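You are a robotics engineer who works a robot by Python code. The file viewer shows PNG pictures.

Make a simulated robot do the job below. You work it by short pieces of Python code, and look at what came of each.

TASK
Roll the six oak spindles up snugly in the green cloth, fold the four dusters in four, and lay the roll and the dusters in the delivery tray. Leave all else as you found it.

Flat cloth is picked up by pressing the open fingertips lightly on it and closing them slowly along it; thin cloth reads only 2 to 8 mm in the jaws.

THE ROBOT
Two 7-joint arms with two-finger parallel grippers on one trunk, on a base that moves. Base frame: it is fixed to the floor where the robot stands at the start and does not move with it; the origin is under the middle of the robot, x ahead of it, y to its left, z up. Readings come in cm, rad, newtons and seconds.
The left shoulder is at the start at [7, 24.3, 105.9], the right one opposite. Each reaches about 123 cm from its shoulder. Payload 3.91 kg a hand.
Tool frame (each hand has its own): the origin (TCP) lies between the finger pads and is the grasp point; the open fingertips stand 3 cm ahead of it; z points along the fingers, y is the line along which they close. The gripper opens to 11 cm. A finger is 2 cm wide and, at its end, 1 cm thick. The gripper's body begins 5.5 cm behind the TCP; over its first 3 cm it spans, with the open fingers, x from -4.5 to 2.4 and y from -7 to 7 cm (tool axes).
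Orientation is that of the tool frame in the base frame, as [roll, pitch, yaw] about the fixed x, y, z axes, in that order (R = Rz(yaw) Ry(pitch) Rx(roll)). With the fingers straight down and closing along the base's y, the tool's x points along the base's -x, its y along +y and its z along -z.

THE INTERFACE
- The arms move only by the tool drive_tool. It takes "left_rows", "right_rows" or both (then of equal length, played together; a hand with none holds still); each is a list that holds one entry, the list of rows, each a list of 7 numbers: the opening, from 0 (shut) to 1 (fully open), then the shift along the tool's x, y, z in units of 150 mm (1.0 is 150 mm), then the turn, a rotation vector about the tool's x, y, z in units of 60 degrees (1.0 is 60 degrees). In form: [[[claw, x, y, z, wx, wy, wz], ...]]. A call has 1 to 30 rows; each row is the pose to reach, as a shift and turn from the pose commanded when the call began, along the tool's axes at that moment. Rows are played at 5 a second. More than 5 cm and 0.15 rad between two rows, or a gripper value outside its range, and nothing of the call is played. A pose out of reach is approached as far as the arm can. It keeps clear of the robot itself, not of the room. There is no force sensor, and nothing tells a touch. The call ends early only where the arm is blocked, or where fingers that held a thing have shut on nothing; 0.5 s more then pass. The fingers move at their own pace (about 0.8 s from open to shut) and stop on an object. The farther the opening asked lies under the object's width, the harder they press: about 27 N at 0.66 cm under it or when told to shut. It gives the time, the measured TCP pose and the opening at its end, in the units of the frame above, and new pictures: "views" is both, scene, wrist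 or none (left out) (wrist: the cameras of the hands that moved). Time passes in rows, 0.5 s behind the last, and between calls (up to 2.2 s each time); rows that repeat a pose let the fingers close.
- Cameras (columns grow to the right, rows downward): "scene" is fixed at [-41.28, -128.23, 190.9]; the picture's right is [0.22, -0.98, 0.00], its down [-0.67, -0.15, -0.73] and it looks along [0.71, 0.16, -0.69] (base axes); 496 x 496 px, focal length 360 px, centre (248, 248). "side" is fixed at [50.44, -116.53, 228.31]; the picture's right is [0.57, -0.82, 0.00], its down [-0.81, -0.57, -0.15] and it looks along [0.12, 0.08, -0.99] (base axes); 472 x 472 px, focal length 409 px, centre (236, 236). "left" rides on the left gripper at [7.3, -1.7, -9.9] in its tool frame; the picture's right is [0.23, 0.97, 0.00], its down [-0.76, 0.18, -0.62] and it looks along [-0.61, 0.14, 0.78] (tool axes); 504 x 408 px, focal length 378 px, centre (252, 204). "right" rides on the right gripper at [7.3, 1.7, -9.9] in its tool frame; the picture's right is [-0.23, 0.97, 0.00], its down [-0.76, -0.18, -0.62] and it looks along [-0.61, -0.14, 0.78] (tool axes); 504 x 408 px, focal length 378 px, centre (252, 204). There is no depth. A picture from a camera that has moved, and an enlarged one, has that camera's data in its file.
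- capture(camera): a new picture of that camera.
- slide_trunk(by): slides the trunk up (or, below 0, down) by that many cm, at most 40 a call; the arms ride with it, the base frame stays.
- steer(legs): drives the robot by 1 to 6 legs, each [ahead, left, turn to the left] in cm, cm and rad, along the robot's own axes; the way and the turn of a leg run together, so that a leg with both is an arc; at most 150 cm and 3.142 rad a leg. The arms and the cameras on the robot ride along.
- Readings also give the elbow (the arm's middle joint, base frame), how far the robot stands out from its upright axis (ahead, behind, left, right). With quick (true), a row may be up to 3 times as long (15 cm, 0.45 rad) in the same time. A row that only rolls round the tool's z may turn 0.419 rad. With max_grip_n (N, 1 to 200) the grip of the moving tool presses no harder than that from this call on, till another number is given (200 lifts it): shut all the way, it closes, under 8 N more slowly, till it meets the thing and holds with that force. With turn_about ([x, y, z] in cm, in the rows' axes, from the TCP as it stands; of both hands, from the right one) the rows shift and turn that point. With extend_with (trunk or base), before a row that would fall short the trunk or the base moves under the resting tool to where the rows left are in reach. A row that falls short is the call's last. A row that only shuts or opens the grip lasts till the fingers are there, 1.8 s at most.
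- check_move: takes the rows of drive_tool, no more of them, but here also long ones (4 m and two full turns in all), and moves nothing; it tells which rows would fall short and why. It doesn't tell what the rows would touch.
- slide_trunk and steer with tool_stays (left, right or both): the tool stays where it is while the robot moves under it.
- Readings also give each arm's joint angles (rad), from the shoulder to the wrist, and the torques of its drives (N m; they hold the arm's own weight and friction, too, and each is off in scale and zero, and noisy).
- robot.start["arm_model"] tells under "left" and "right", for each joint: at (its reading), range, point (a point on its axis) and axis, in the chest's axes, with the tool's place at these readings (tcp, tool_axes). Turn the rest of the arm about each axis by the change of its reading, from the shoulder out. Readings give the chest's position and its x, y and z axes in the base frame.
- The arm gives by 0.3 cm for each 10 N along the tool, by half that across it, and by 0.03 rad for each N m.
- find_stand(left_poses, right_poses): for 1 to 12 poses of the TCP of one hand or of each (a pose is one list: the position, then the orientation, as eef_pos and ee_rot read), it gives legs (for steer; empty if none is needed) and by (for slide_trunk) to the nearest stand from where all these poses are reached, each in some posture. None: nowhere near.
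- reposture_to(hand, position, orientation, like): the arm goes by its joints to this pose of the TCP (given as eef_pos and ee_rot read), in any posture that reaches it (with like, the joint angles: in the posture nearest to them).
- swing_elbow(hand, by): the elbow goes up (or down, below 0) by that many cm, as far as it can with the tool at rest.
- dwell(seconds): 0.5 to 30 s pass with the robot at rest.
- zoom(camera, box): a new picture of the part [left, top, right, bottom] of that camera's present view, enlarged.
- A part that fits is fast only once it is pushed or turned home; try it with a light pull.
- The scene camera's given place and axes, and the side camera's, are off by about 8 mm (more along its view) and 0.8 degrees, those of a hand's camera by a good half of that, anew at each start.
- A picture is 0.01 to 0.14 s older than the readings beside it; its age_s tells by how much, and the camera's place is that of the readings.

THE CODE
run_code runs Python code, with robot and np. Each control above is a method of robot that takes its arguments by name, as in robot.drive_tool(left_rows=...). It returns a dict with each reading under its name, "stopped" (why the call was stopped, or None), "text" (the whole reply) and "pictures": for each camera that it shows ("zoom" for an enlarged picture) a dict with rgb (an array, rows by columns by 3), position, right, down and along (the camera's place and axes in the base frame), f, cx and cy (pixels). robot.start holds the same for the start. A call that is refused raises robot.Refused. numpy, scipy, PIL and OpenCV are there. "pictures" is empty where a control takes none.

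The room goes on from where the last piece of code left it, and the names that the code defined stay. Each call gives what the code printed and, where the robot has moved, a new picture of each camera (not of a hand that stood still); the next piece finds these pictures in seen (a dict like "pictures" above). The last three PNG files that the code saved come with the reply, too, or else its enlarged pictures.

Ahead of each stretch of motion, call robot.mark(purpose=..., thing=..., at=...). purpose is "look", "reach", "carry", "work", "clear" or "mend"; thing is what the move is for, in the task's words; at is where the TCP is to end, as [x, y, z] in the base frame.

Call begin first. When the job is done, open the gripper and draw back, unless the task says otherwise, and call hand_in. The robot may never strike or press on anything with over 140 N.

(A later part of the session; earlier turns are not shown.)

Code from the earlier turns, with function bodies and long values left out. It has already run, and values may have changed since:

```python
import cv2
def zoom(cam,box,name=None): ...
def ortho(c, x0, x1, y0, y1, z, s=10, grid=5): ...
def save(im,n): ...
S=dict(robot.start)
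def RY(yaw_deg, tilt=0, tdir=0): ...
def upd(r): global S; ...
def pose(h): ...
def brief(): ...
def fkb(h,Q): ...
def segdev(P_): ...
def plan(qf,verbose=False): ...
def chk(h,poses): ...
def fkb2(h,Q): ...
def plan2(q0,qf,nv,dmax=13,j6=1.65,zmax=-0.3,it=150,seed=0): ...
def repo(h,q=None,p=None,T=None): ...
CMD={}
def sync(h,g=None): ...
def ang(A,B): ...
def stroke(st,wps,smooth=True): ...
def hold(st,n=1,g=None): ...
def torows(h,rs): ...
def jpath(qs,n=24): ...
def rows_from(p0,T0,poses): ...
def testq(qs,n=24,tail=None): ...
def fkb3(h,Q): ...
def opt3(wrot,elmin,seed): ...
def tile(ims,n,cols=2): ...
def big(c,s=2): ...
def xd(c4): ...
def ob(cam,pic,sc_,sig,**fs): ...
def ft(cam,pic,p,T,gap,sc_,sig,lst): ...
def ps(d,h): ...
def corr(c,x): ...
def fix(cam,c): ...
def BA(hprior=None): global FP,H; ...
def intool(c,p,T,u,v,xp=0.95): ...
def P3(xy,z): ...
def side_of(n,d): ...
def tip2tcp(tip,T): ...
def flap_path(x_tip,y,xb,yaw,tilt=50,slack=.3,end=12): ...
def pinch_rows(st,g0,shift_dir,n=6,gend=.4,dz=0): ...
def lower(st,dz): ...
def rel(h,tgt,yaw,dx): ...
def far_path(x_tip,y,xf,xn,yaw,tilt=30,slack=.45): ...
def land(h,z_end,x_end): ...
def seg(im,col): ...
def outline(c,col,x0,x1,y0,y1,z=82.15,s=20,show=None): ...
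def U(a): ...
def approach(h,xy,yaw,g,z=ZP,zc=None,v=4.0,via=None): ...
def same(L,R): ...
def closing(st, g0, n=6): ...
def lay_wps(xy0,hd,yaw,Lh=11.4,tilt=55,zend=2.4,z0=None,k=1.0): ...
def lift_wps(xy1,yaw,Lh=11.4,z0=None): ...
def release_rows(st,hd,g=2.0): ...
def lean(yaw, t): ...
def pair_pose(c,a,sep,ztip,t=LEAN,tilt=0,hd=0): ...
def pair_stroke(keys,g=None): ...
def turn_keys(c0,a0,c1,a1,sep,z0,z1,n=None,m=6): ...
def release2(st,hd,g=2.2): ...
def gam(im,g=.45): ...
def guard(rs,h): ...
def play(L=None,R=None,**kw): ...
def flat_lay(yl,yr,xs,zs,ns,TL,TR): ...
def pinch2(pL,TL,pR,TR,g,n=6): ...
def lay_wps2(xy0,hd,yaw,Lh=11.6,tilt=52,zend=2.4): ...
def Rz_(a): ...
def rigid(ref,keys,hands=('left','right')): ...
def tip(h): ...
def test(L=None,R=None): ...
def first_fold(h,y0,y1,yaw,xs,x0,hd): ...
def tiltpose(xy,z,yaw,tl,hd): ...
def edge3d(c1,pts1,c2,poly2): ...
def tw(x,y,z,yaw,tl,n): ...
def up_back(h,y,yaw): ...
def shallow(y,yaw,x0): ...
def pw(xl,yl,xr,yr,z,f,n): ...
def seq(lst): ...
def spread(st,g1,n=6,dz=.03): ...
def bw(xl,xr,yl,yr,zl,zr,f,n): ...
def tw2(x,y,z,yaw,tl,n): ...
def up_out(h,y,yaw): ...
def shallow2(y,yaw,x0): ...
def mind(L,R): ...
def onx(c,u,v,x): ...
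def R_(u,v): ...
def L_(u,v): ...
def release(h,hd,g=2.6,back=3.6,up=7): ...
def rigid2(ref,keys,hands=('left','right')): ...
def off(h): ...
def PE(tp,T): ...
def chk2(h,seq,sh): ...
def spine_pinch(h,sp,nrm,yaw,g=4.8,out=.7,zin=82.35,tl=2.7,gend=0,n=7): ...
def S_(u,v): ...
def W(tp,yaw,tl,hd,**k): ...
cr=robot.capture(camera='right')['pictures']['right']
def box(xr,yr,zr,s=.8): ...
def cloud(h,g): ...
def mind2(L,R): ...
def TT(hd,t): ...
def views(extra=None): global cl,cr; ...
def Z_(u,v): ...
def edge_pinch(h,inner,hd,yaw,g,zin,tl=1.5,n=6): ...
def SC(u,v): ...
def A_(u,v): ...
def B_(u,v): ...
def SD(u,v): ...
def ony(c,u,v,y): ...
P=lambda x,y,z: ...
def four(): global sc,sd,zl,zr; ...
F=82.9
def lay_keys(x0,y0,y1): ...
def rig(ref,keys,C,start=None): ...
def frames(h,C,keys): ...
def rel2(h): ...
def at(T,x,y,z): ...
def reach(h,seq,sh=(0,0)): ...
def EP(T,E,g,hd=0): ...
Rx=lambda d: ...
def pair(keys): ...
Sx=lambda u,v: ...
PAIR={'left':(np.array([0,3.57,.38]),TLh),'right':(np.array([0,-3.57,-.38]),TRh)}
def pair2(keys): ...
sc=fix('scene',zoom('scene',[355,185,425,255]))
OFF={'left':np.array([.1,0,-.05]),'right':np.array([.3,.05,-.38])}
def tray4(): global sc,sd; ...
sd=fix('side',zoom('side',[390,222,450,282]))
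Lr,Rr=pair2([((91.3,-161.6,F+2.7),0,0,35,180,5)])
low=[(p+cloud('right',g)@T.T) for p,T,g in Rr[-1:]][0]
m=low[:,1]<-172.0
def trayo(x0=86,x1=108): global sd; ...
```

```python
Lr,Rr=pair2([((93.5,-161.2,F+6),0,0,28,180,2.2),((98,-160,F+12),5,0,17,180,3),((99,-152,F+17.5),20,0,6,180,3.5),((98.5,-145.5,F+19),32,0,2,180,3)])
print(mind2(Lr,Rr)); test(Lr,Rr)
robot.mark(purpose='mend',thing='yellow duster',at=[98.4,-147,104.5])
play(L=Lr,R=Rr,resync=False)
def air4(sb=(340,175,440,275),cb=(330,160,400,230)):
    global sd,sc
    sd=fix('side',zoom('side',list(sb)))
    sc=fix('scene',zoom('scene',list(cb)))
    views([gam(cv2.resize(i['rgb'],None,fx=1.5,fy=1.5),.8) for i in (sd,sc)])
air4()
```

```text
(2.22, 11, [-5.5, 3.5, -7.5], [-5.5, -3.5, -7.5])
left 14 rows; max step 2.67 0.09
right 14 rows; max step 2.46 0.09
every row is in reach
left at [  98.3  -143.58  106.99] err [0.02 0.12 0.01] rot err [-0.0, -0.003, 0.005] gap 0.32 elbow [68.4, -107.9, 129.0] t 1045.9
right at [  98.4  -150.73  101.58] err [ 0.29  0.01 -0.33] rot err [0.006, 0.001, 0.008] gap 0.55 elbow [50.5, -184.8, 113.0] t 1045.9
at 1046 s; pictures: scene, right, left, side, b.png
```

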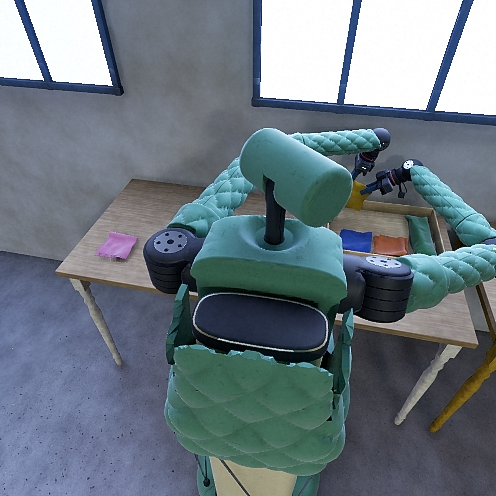

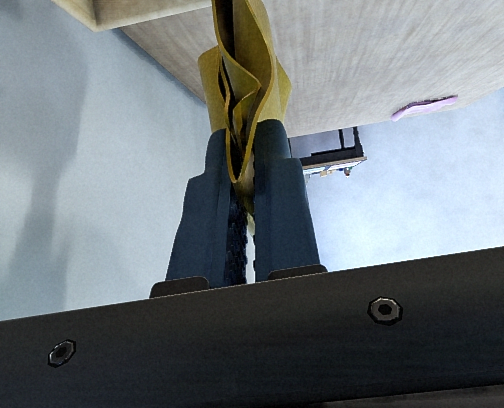

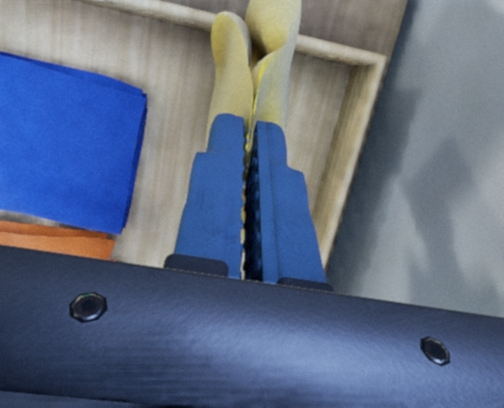

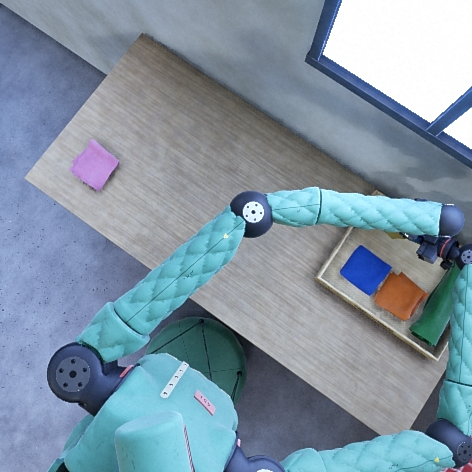

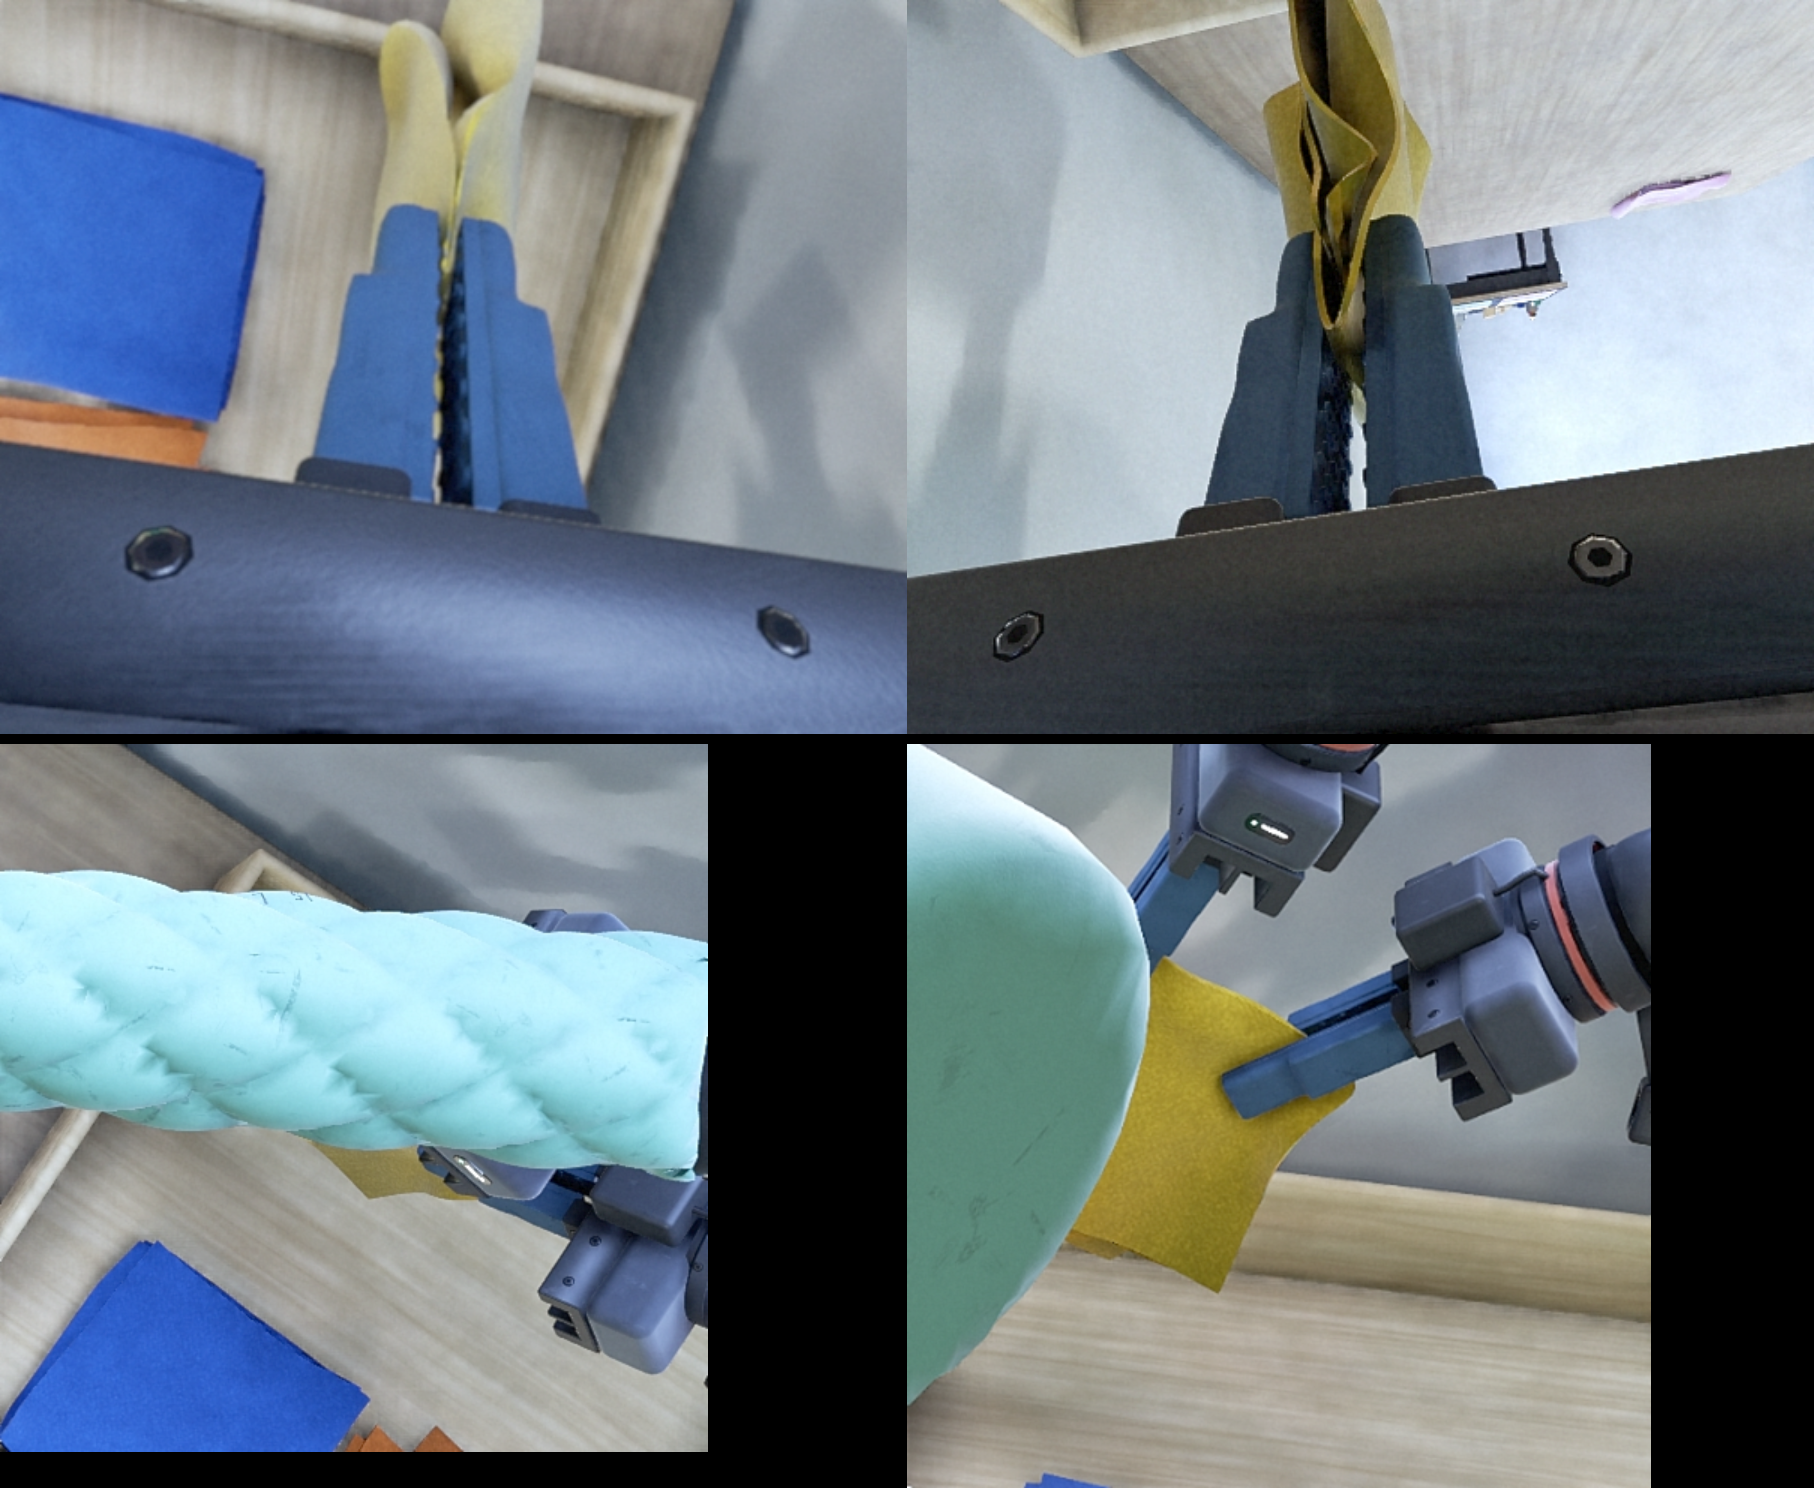

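```python
robot.mark(purpose='mend',thing='yellow duster',at=CMD['right'][0].round(1).tolist())
play(R=[(CMD['right'][0],CMD['right'][1],g) for g in (1.3,2.0,2.6,2.6,2.6)],resync=False)
zr=zoom('right',[150,0,330,220])
sc=fix('scene',zoom('scene',[335,165,395,225]))
views([gam(cv2.resize(i['rgb'],None,fx=1.45,fy=1.45),.8) for i in (zr,sc)])
```

```text
right at [  98.4  -150.76  101.58] err [ 0.29 -0.02 -0.33] rot err [0.002, 0.003, 0.009] gap 2.58 elbow [50.6, -184.8, 113.1] t 1048.2
at 1050 s; pictures: scene, right, side, b.png
```

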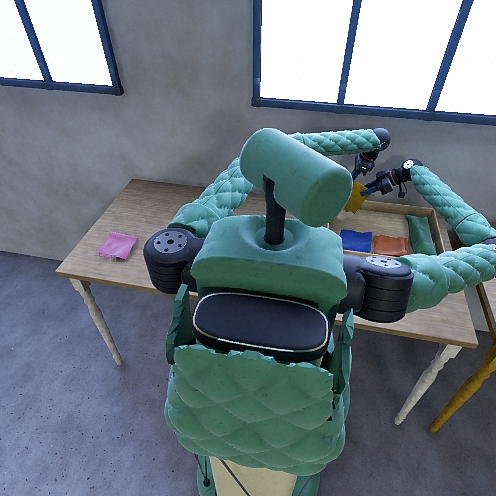

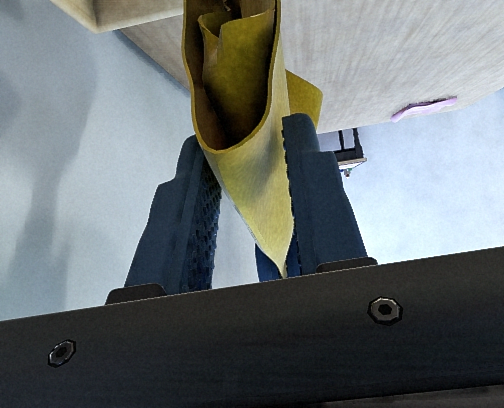

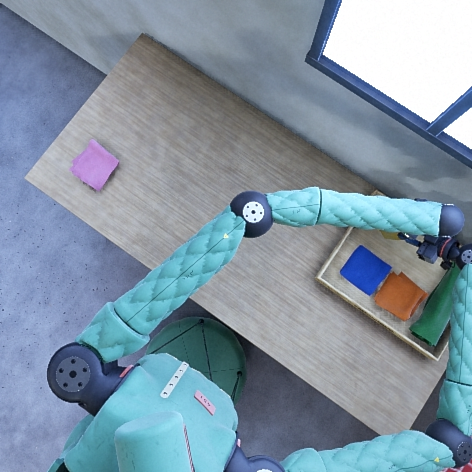

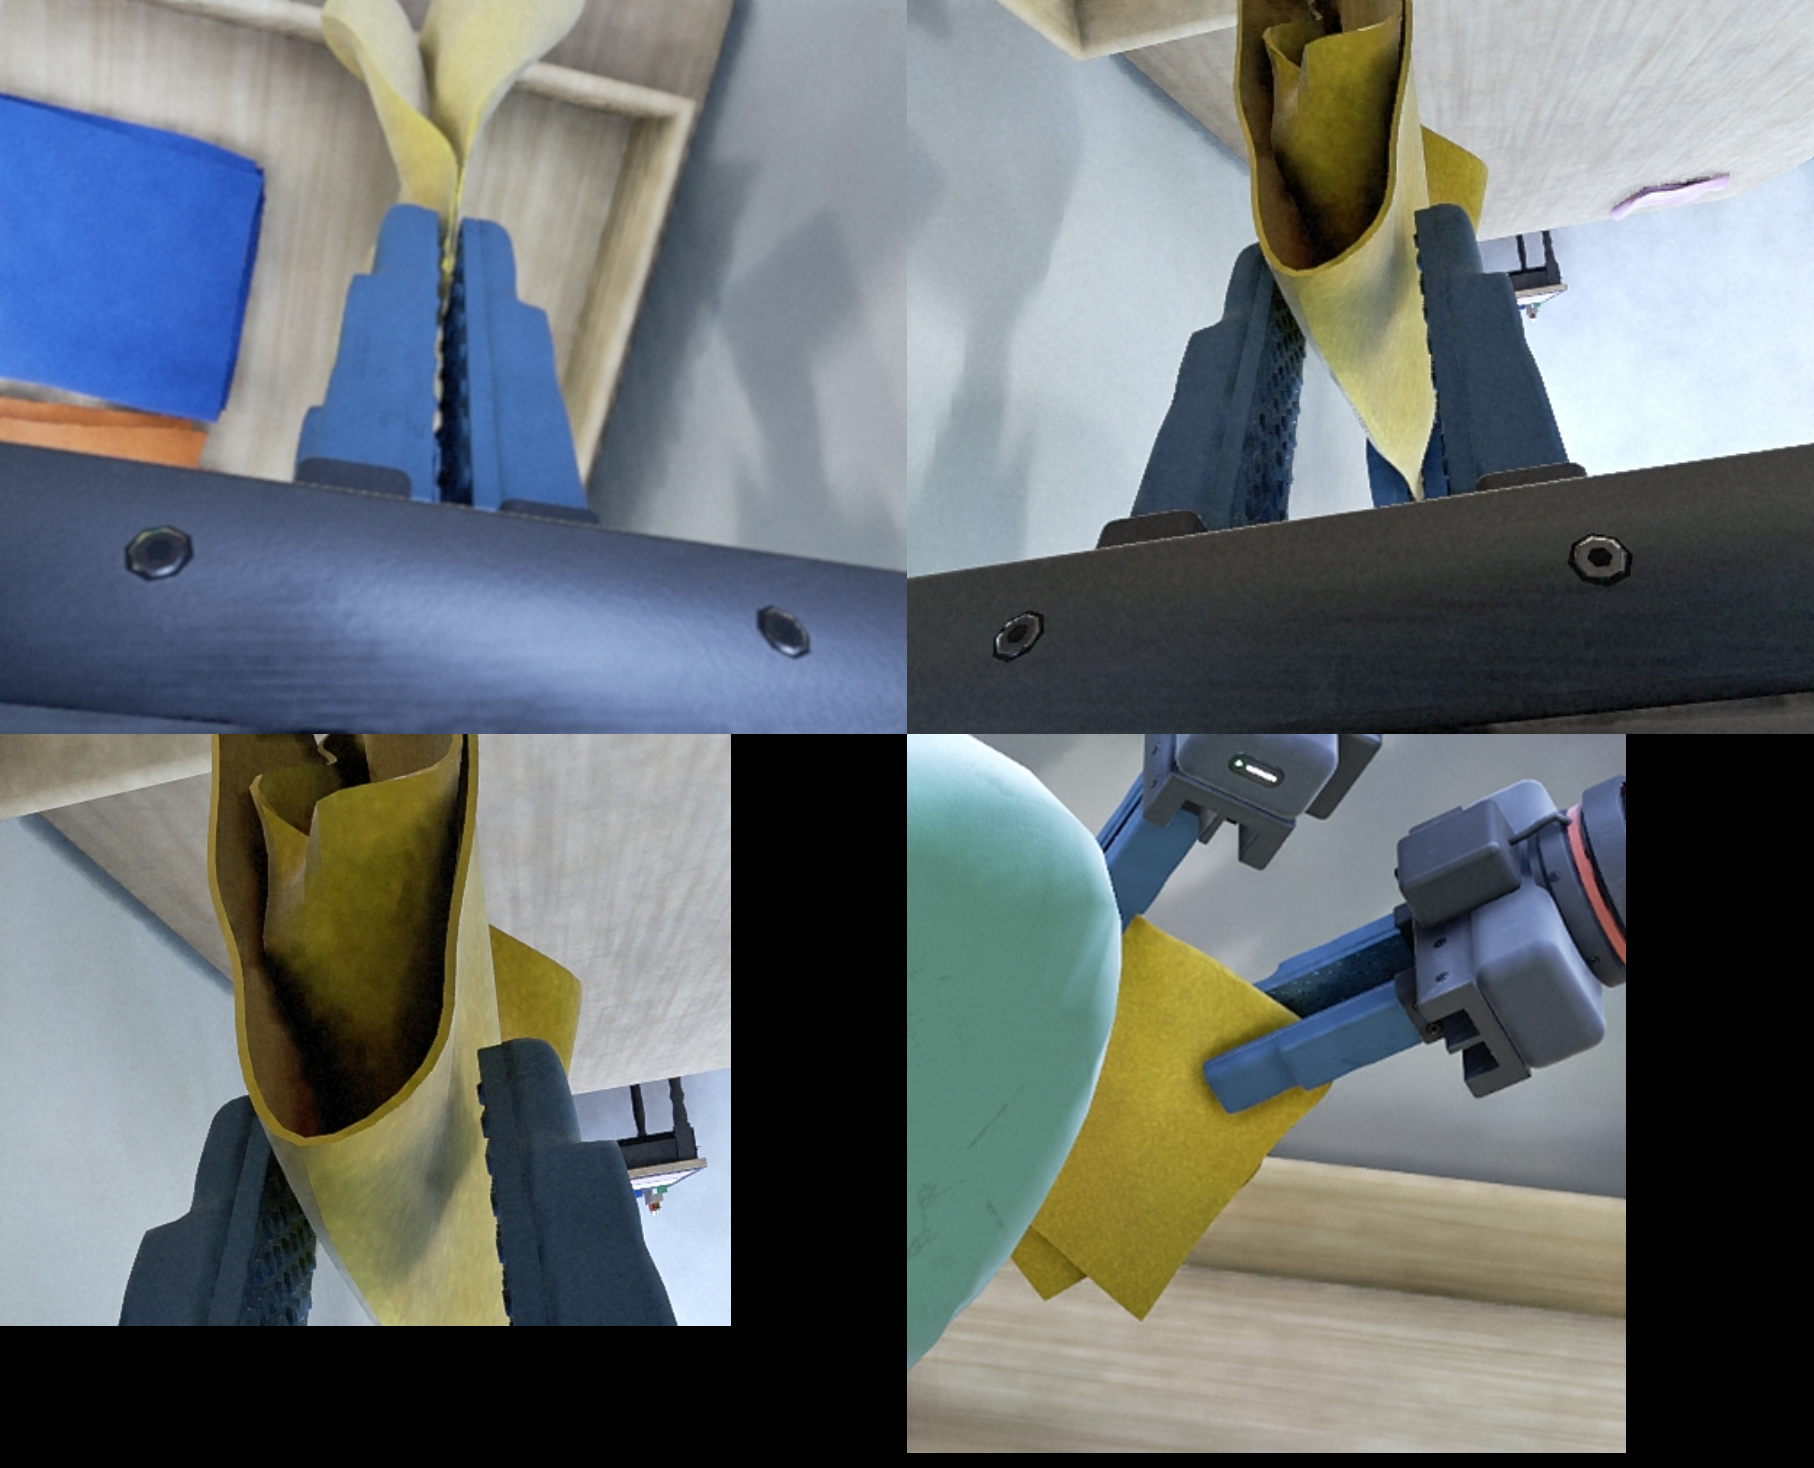

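```python
def pair3(keys,g=None):
    out=[]
    for h in ('left','right'):
        wp=[]
        for xyz,psi,rho,n in keys:
            M=Rz_(psi)@Rx(rho);T=M@PAIR[h][1]
            wp.append(dict(p=tip2tcp(np.array(xyz,float)+M@PAIR[h][0],T)-OFF[h],T=T,n=n))
        out.append(stroke(CMD[h],wp))
    return out
for psi in (-90,-70):
    Lr,Rr=pair3([((95,-136,106),psi*.45,38,6.5),((91,-124,109),psi*.9,56,7),((90,-121,110),psi,90,5.5)])
    print(psi,mind2(Lr,Rr)); test(Lr,Rr)
```

```text
-90 (1.74, 17, [-5.5, 1.2, -7.5], [-5.5, -1.2, -7.5])
left 21 rows; max step 1.79 0.112
right 21 rows; max step 2.3 0.112
every row is in reach
-70 (1.74, 17, [-5.5, -0.4, -7.5], [-5.5, 0.4, -7.5])
left 21 rows; max step 1.75 0.11
right 21 rows; max step 2.19 0.11
every row is in reach
at 1050 s; pictures: scene, side
```

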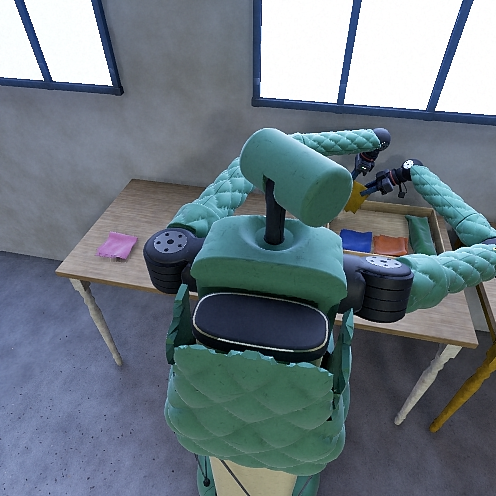

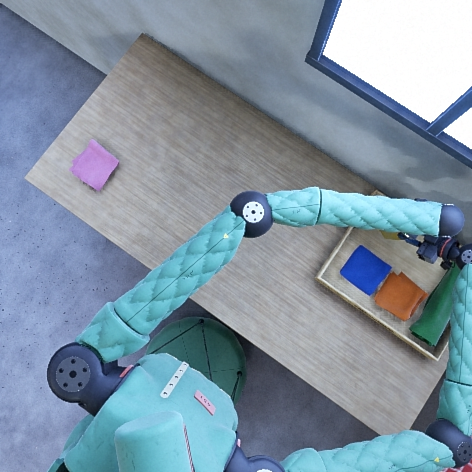

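```python
Lr,Rr=pair3([((96,-142,106),-35,38,5.5),((93.5,-140,110),-68,52,5.5),((93,-139,112),-78,74,4.5)])
print(mind2(Lr,Rr)); test(Lr,Rr)
robot.mark(purpose='mend',thing='yellow duster',at=[90,-139,112])
play(L=Lr,R=Rr,resync=False)
def nest():
    global zr,sd
    zr=zoom('right',[130,0,350,220]);sd=fix('side',zoom('side',[330,160,440,270]))
    views([gam(cv2.resize(i['rgb'],None,fx=1.45,fy=1.45),.8) for i in (zr,sd)])
nest();brief()
```

```text
(2.0, 14, [-5.5, 0.4, -7.5], [-5.5, -0.4, -7.5])
left 18 rows; max step 0.94 0.11
right 18 rows; max step 1.38 0.11
every row is in reach
left at [  90.95 -139.32  117.01] err [0.04 0.1  0.02] rot err [0.001, 0.0, -0.0] gap 0.32 elbow [66.9, -96.0, 144.5] t 1053.7
right at [  89.37 -139.89  108.31] err [ 0.2  -0.09 -0.32] rot err [0.003, 0.003, 0.005] gap 2.58 elbow [40.3, -182.1, 95.7] t 1053.7
t 1053.7 stopped None base [9.14, -121.24, 0.026]
  left [90.95, -139.32, 117.01] [-3.14, -1.082, 0.208] gap 0.32 elbow [66.9, -96.0, 144.5] q [1.918, 0.047, -1.951, 1.71, 0.815, -1.511, -1.159]
  right [89.37, -139.89, 108.31] [0.058, 1.503, 0.272] gap 2.58 elbow [40.3, -182.1, 95.7] q [0.552, 0.819, -0.749, 2.138, -0.379, -0.782, 1.243]
at 1055 s; pictures: scene, right, left, side, b.png
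```

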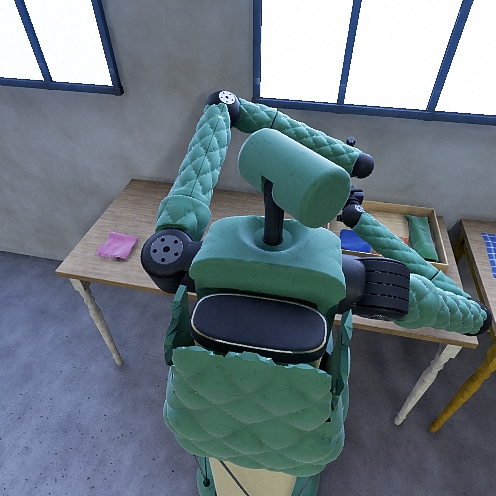

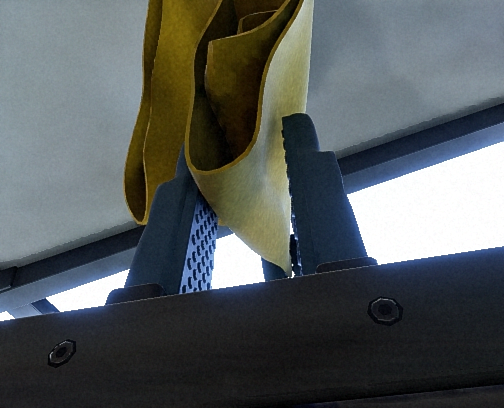

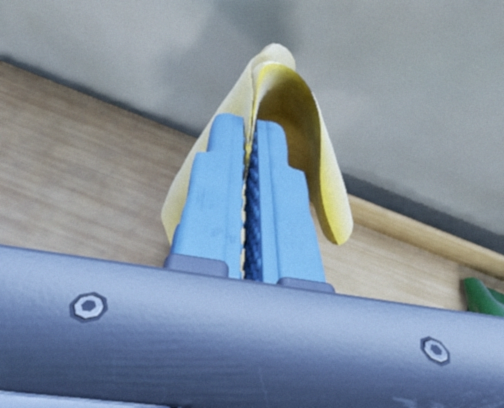

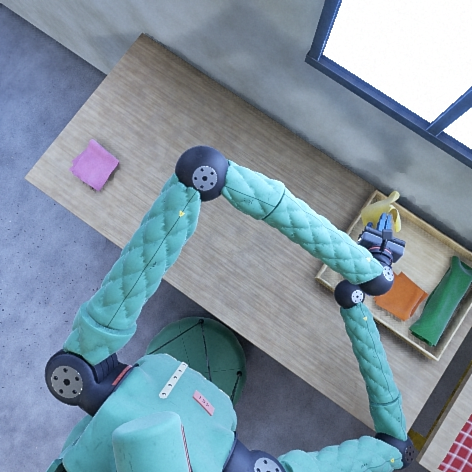

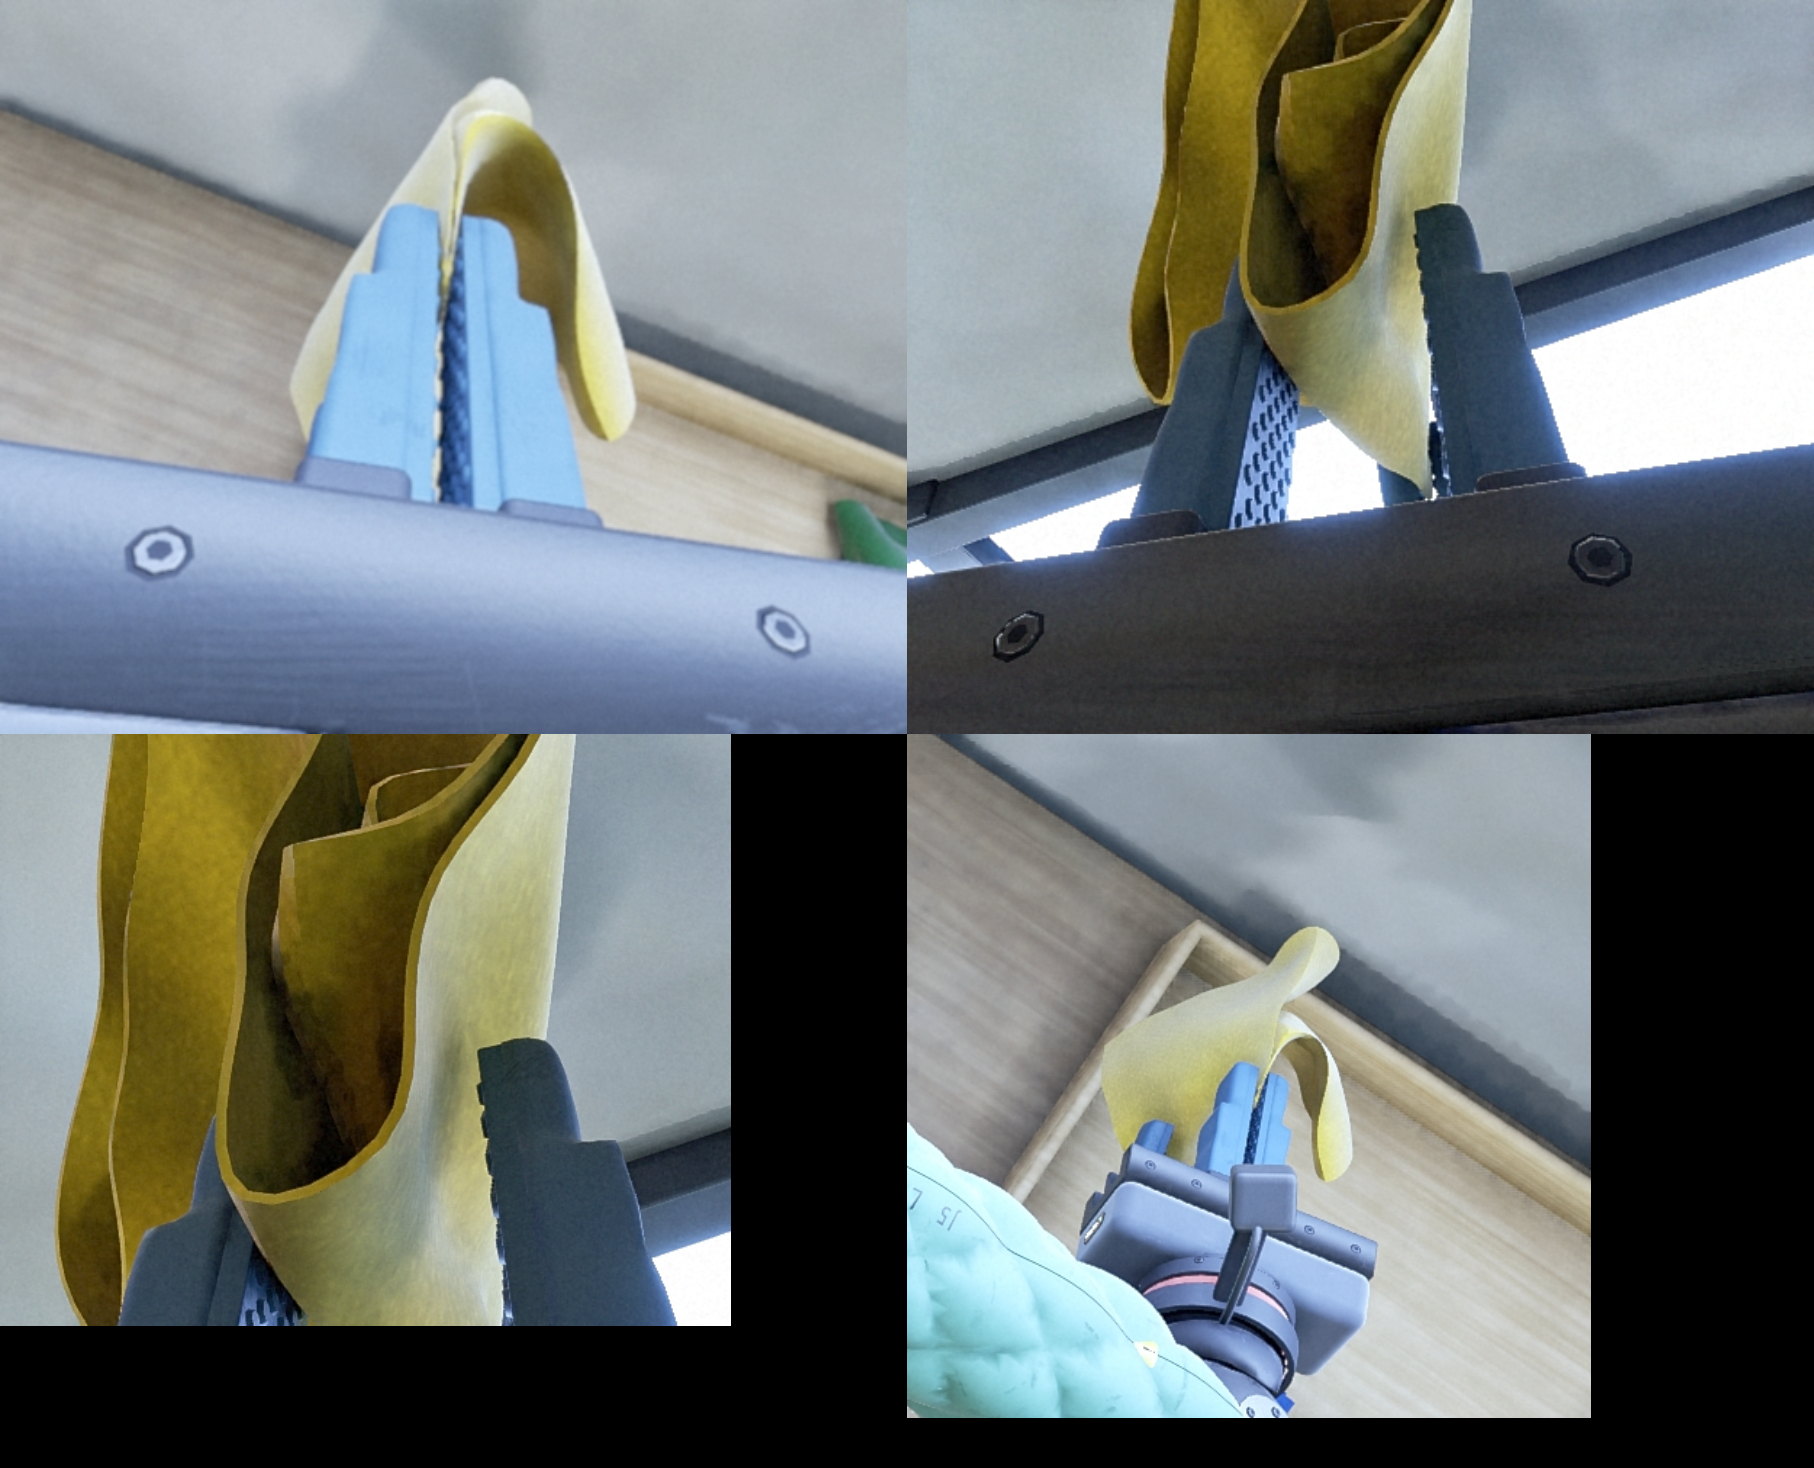

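```python
Lr,Rr=pair3([((93,-139,118),-80,98,7)])
n=len(Rr);Rr=[(p,T,2.6+min(1,(i+1)/4)*2.0) for i,(p,T,g) in enumerate(Rr)]
print(mind2(Lr,Rr)); test(Lr,Rr)
robot.mark(purpose='mend',thing='yellow duster',at=[90,-139,118])
play(L=Lr,R=Rr,resync=False)
nest();brief()
```

```text
(1.87, 4, [-5.5, 2.7, -7.5], [-5.5, -2.7, -7.5])
left 9 rows; max step 0.73 0.06
right 9 rows; max step 0.74 0.06
every row is in reach
STOPPED stopped in row 7 (right hand): the arm was blocked; the commanded pose is now the measured one
t 1056.6 stopped stopped in row 7 (right hand): the arm was blocked; the commanded pose is now the measured one base [9.14, -121.24, 0.026]
  left [89.84, -139.46, 119.74] [-3.129, -1.325, 0.18] gap 0.32 elbow [65.8, -98.0, 147.2] q [1.977, 0.009, -2.023, 1.763, 0.648, -1.599, -1.061]
  right [90.45, -139.74, 111.35] [0.014, 1.257, 0.201] gap 4.58 elbow [39.4, -177.8, 90.6] q [0.468, 0.705, -0.628, 2.084, -0.73, -0.656, 1.388]
Traceback (most recent call last):
  File "code333", line 5, in <module>
    play(L=Lr,R=Rr,resync=False)
    ~~~~^^^^^^^^^^^^^^^^^^^^^^^^
  File "code85", line 14, in play
    return _play(L=L,R=R,**kw)
  File "code14", line 40, in play
    print('STOPPED',r['stopped']);brief();raise RuntimeError('stopped')
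                                          ^^^^^^^^^^^^^^^^^^^^^^^^^^^^^
RuntimeError: stopped
at 1057 s; pictures: scene, right, left, side
```

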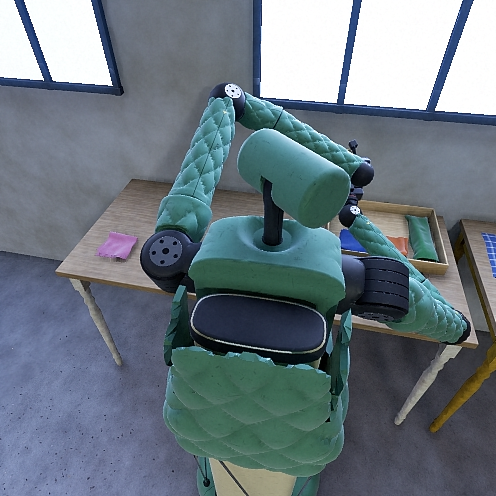

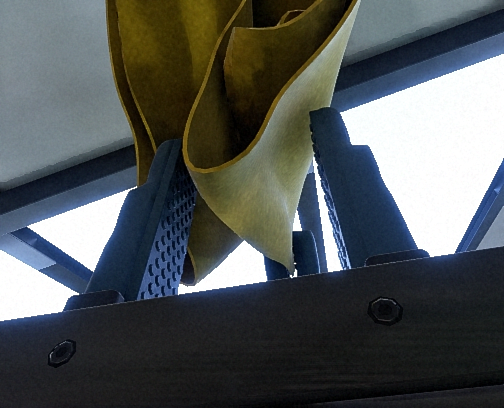

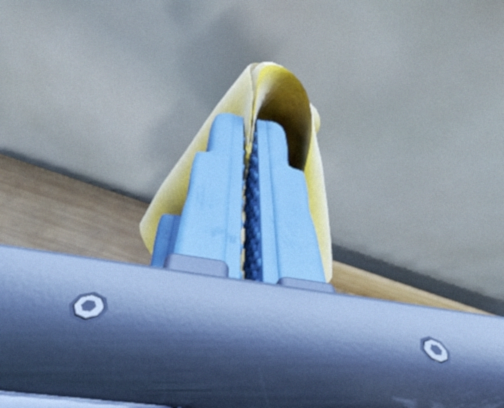

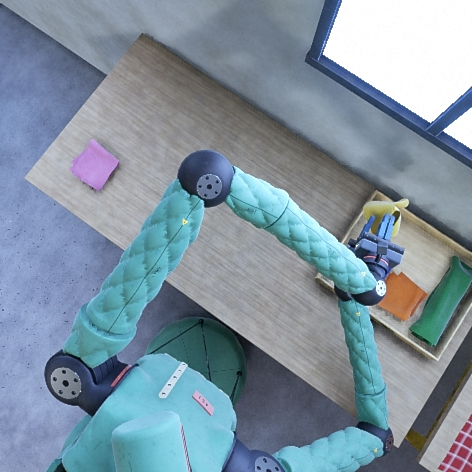

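```python
print({k:v for k,v in S.items() if 'torque' in k})
robot.mark(purpose='mend',thing='right elbow clear of the table',at=pose('right')[0].round(1).tolist())
r=upd(robot.swing_elbow(hand='right',by=22)); print(r['stopped'])
sync('right',4.6);sync('left',0);OFF={'left':np.zeros(3),'right':np.zeros(3)}
brief();print({k:v for k,v in S.items() if 'torque' in k})
nest()
```

```text
{'left_joint torques': [58.26, 11.34, 15.11, -5.85, -1.13, -1.16, -0.47], 'right_joint torques': [24.85, 10.18, 13.59, 9.37, -0.71, 0.19, 0.14]}
None
t 1060.3 stopped None base [9.14, -121.24, 0.026]
  left [89.81, -139.51, 119.81] [-3.128, -1.325, 0.178] gap 0.32 elbow [65.8, -97.9, 147.3] q [1.979, 0.01, -2.023, 1.766, 0.648, -1.6, -1.059]
  right [90.48, -139.75, 111.39] [0.017, 1.257, 0.204] gap 4.58 elbow [48.2, -186.5, 112.3] q [1.1, 0.965, -1.442, 2.086, -0.803, -1.033, 1.892]
{'left_joint torques': [57.65, 11.32, 14.36, -6.23, -1.15, -1.15, -0.46], 'right_joint torques': [33.0, 10.25, 18.43, 5.35, -0.59, -0.42, 0.05]}
at 1061 s; pictures: scene, side, b.png
```

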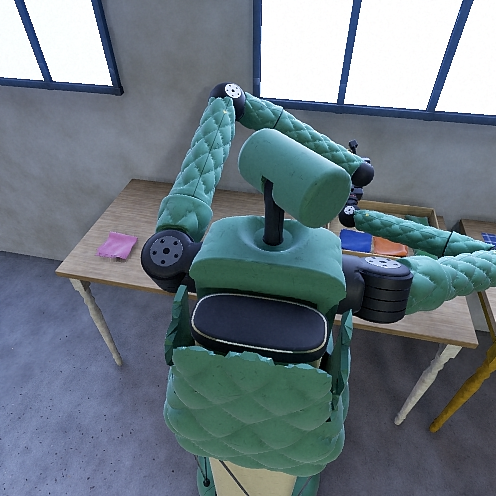

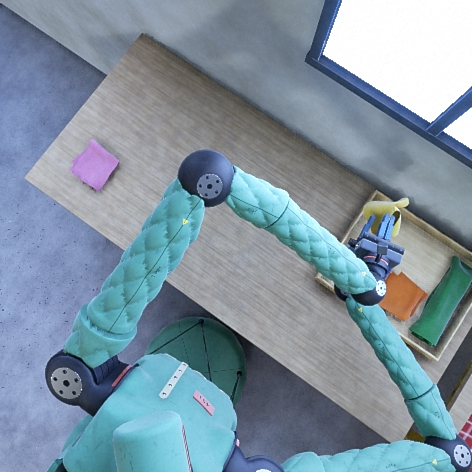

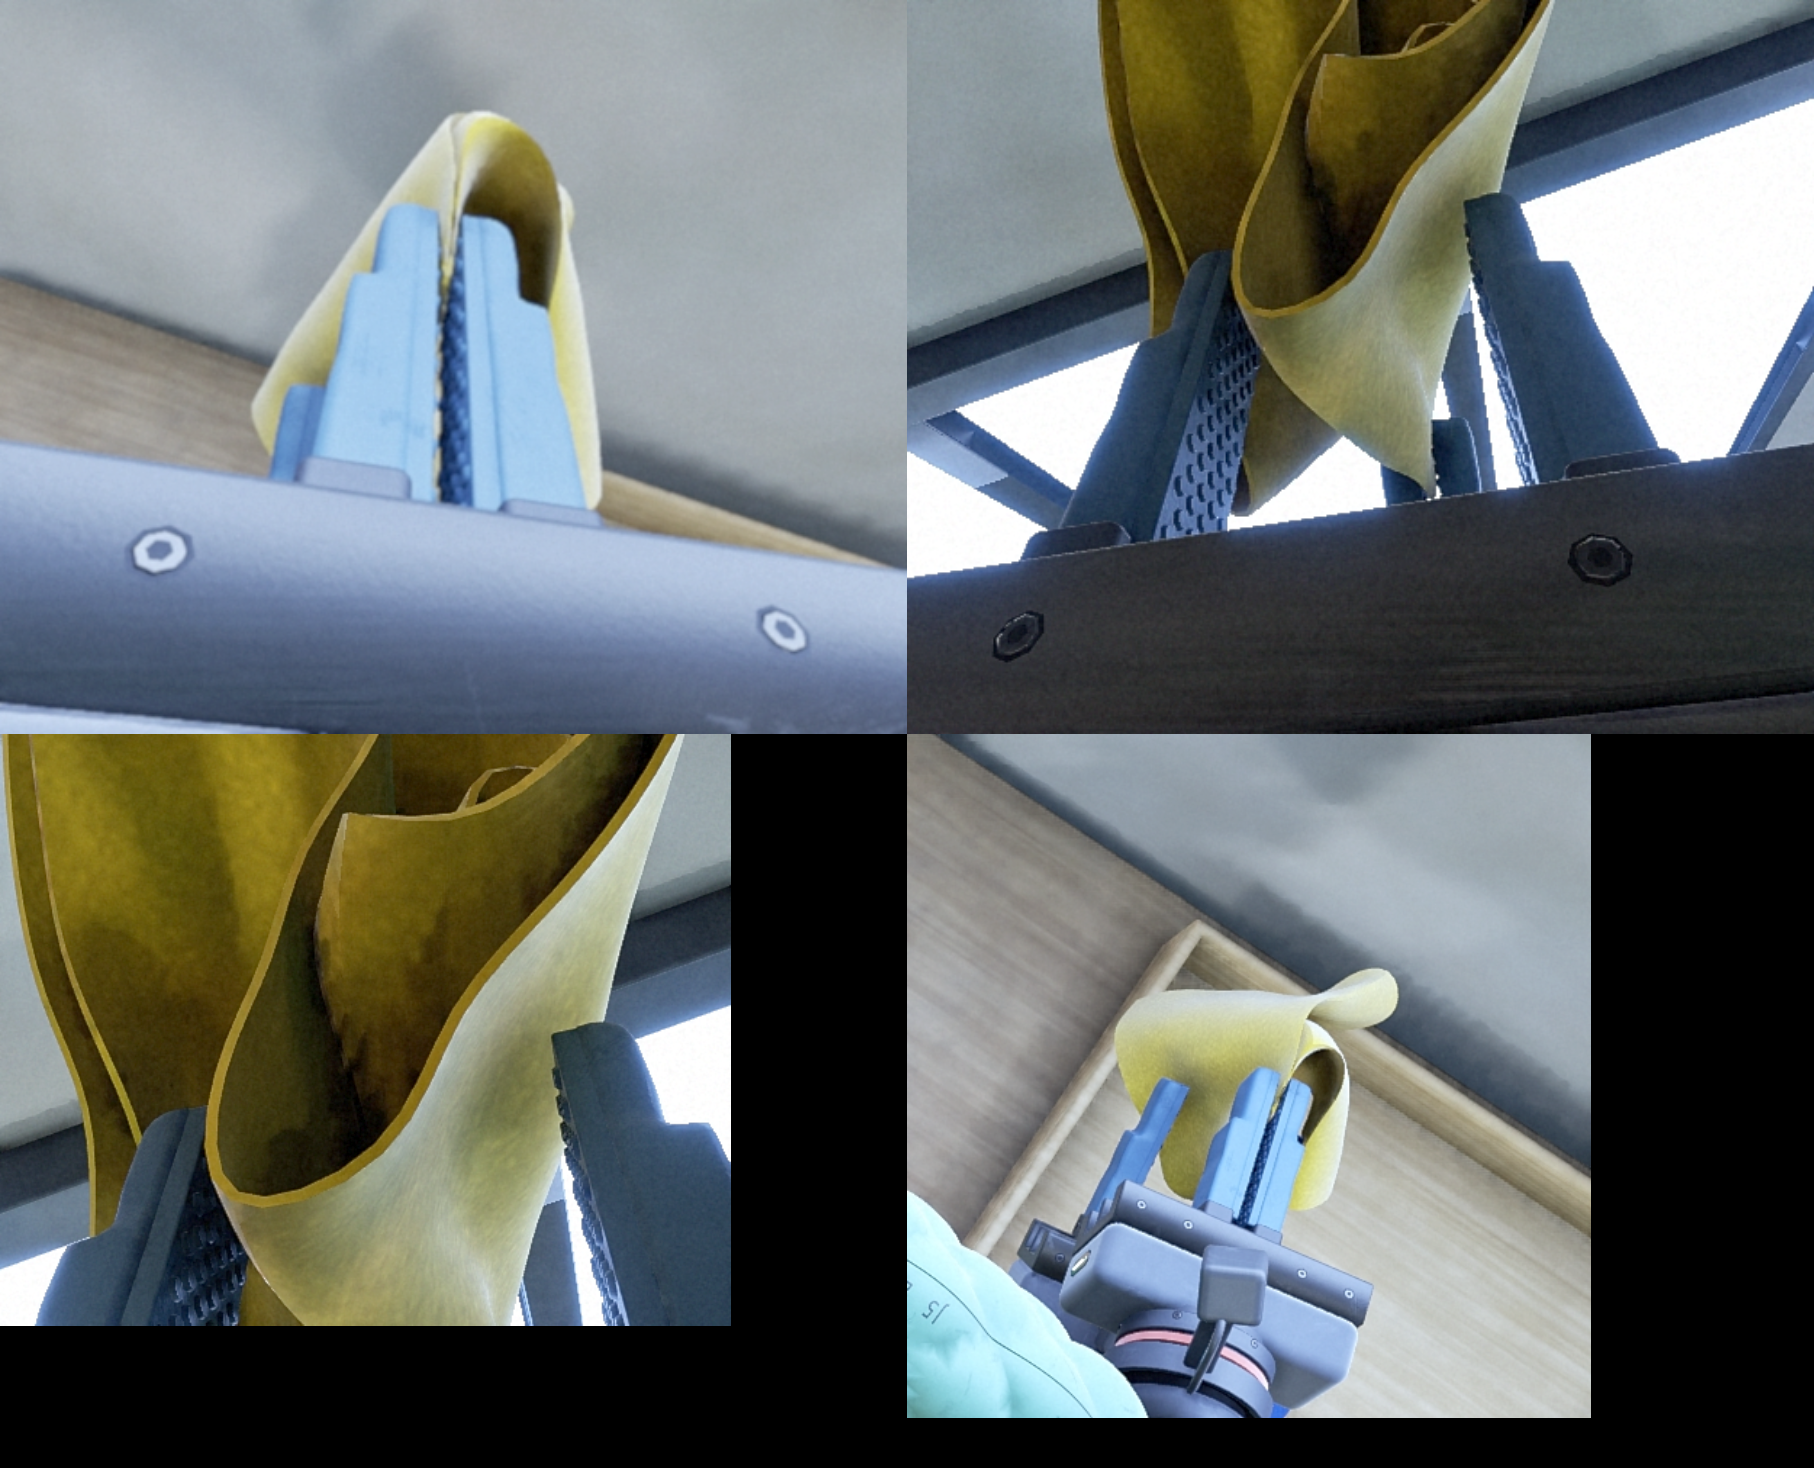

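```python
def TP(h,psi,rho): return Rz_(psi)@Rx(rho)@PAIR[h][1]
def wp(tp,T,**k): return dict(p=tip2tcp(np.array(tp,float),T),T=T,**k)
print(tip('left'),tip('right'))
Lr=stroke(CMD['left'],[wp((93,-137,119.5),TP('left',-78,80),n=3),wp((92,-125,115),TP('left',-62,56),n=6),wp((90,-108,110),TP('left',-25,42),n=6.5)])
Rr=stroke(CMD['right'],[wp((87,-141,111),TP('right',-78,80),n=3),wp((84,-143,108),TP('right',-60,50),n=6),wp((84,-136,104),TP('right',-25,22),n=6.5)])
print(mind2(Lr,Rr)); test(Lr,Rr)
robot.mark(purpose='mend',thing='yellow duster',at=[89,-109,112.5])
play(L=Lr[:9],R=Rr[:9],resync=False)
assert S['right_elbow'][2]>104 and S['left_elbow'][2]>104
play(L=Lr[9:],R=Rr[9:],resync=False)
brief()
sd=fix('side',zoom('side',[225,125,335,235]));views([gam(cv2.resize(sd['rgb'],None,fx=1.5,fy=1.5),.8)])
```

```text
[  92.67 -138.95  119.08] [  93.28 -139.22  112.32]
(2.14, 0, [-5.5, -2.7, -7.5], [-5.5, 3.5, -7.5])
left 18 rows; max step 2.57 0.103
right 18 rows; max step 2.16 0.116
every row is in reach
left at [  90.16 -128.42  117.8 ] err [-0.02 -0.02 -0.08] rot err [0.003, 0.003, 0.003] gap 0.32 elbow [65.9, -86.8, 144.5] t 1063.2
right at [  82.05 -143.86  109.34] err [-0.04 -0.03  0.01] rot err [-0.001, -0.0, 0.001] gap 4.58 elbow [39.1, -194.1, 122.3] t 1063.2
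left at [  89.41 -109.36  112.46] err [ 0.04 -0.   -0.14] rot err [0.001, -0.002, 0.001] gap 0.32 elbow [63.0, -73.2, 138.7] t 1066.7
right at [  83.09 -137.78  106.22] err [-0.06  0.04 -0.01] rot err [-0.002, -0.004, 0.001] gap 4.58 elbow [48.6, -187.8, 136.3] t 1066.7
t 1066.7 stopped None base [9.14, -121.24, 0.026]
  left [89.41, -109.36, 112.46] [3.14, -0.525, 1.136] gap 0.32 elbow [63.0, -73.2, 138.7] q [1.826, 0.483, -1.848, 1.765, 1.382, -1.742, -0.794]
  right [83.09, -137.78, 106.22] [-3.136, 0.733, -2.002] gap 4.58 elbow [48.6, -187.8, 136.3] q [1.92, 0.997, -2.124, 2.056, 1.751, -0.529, -0.204]
at 1067 s; pictures: scene, right, left, side, b.png
```

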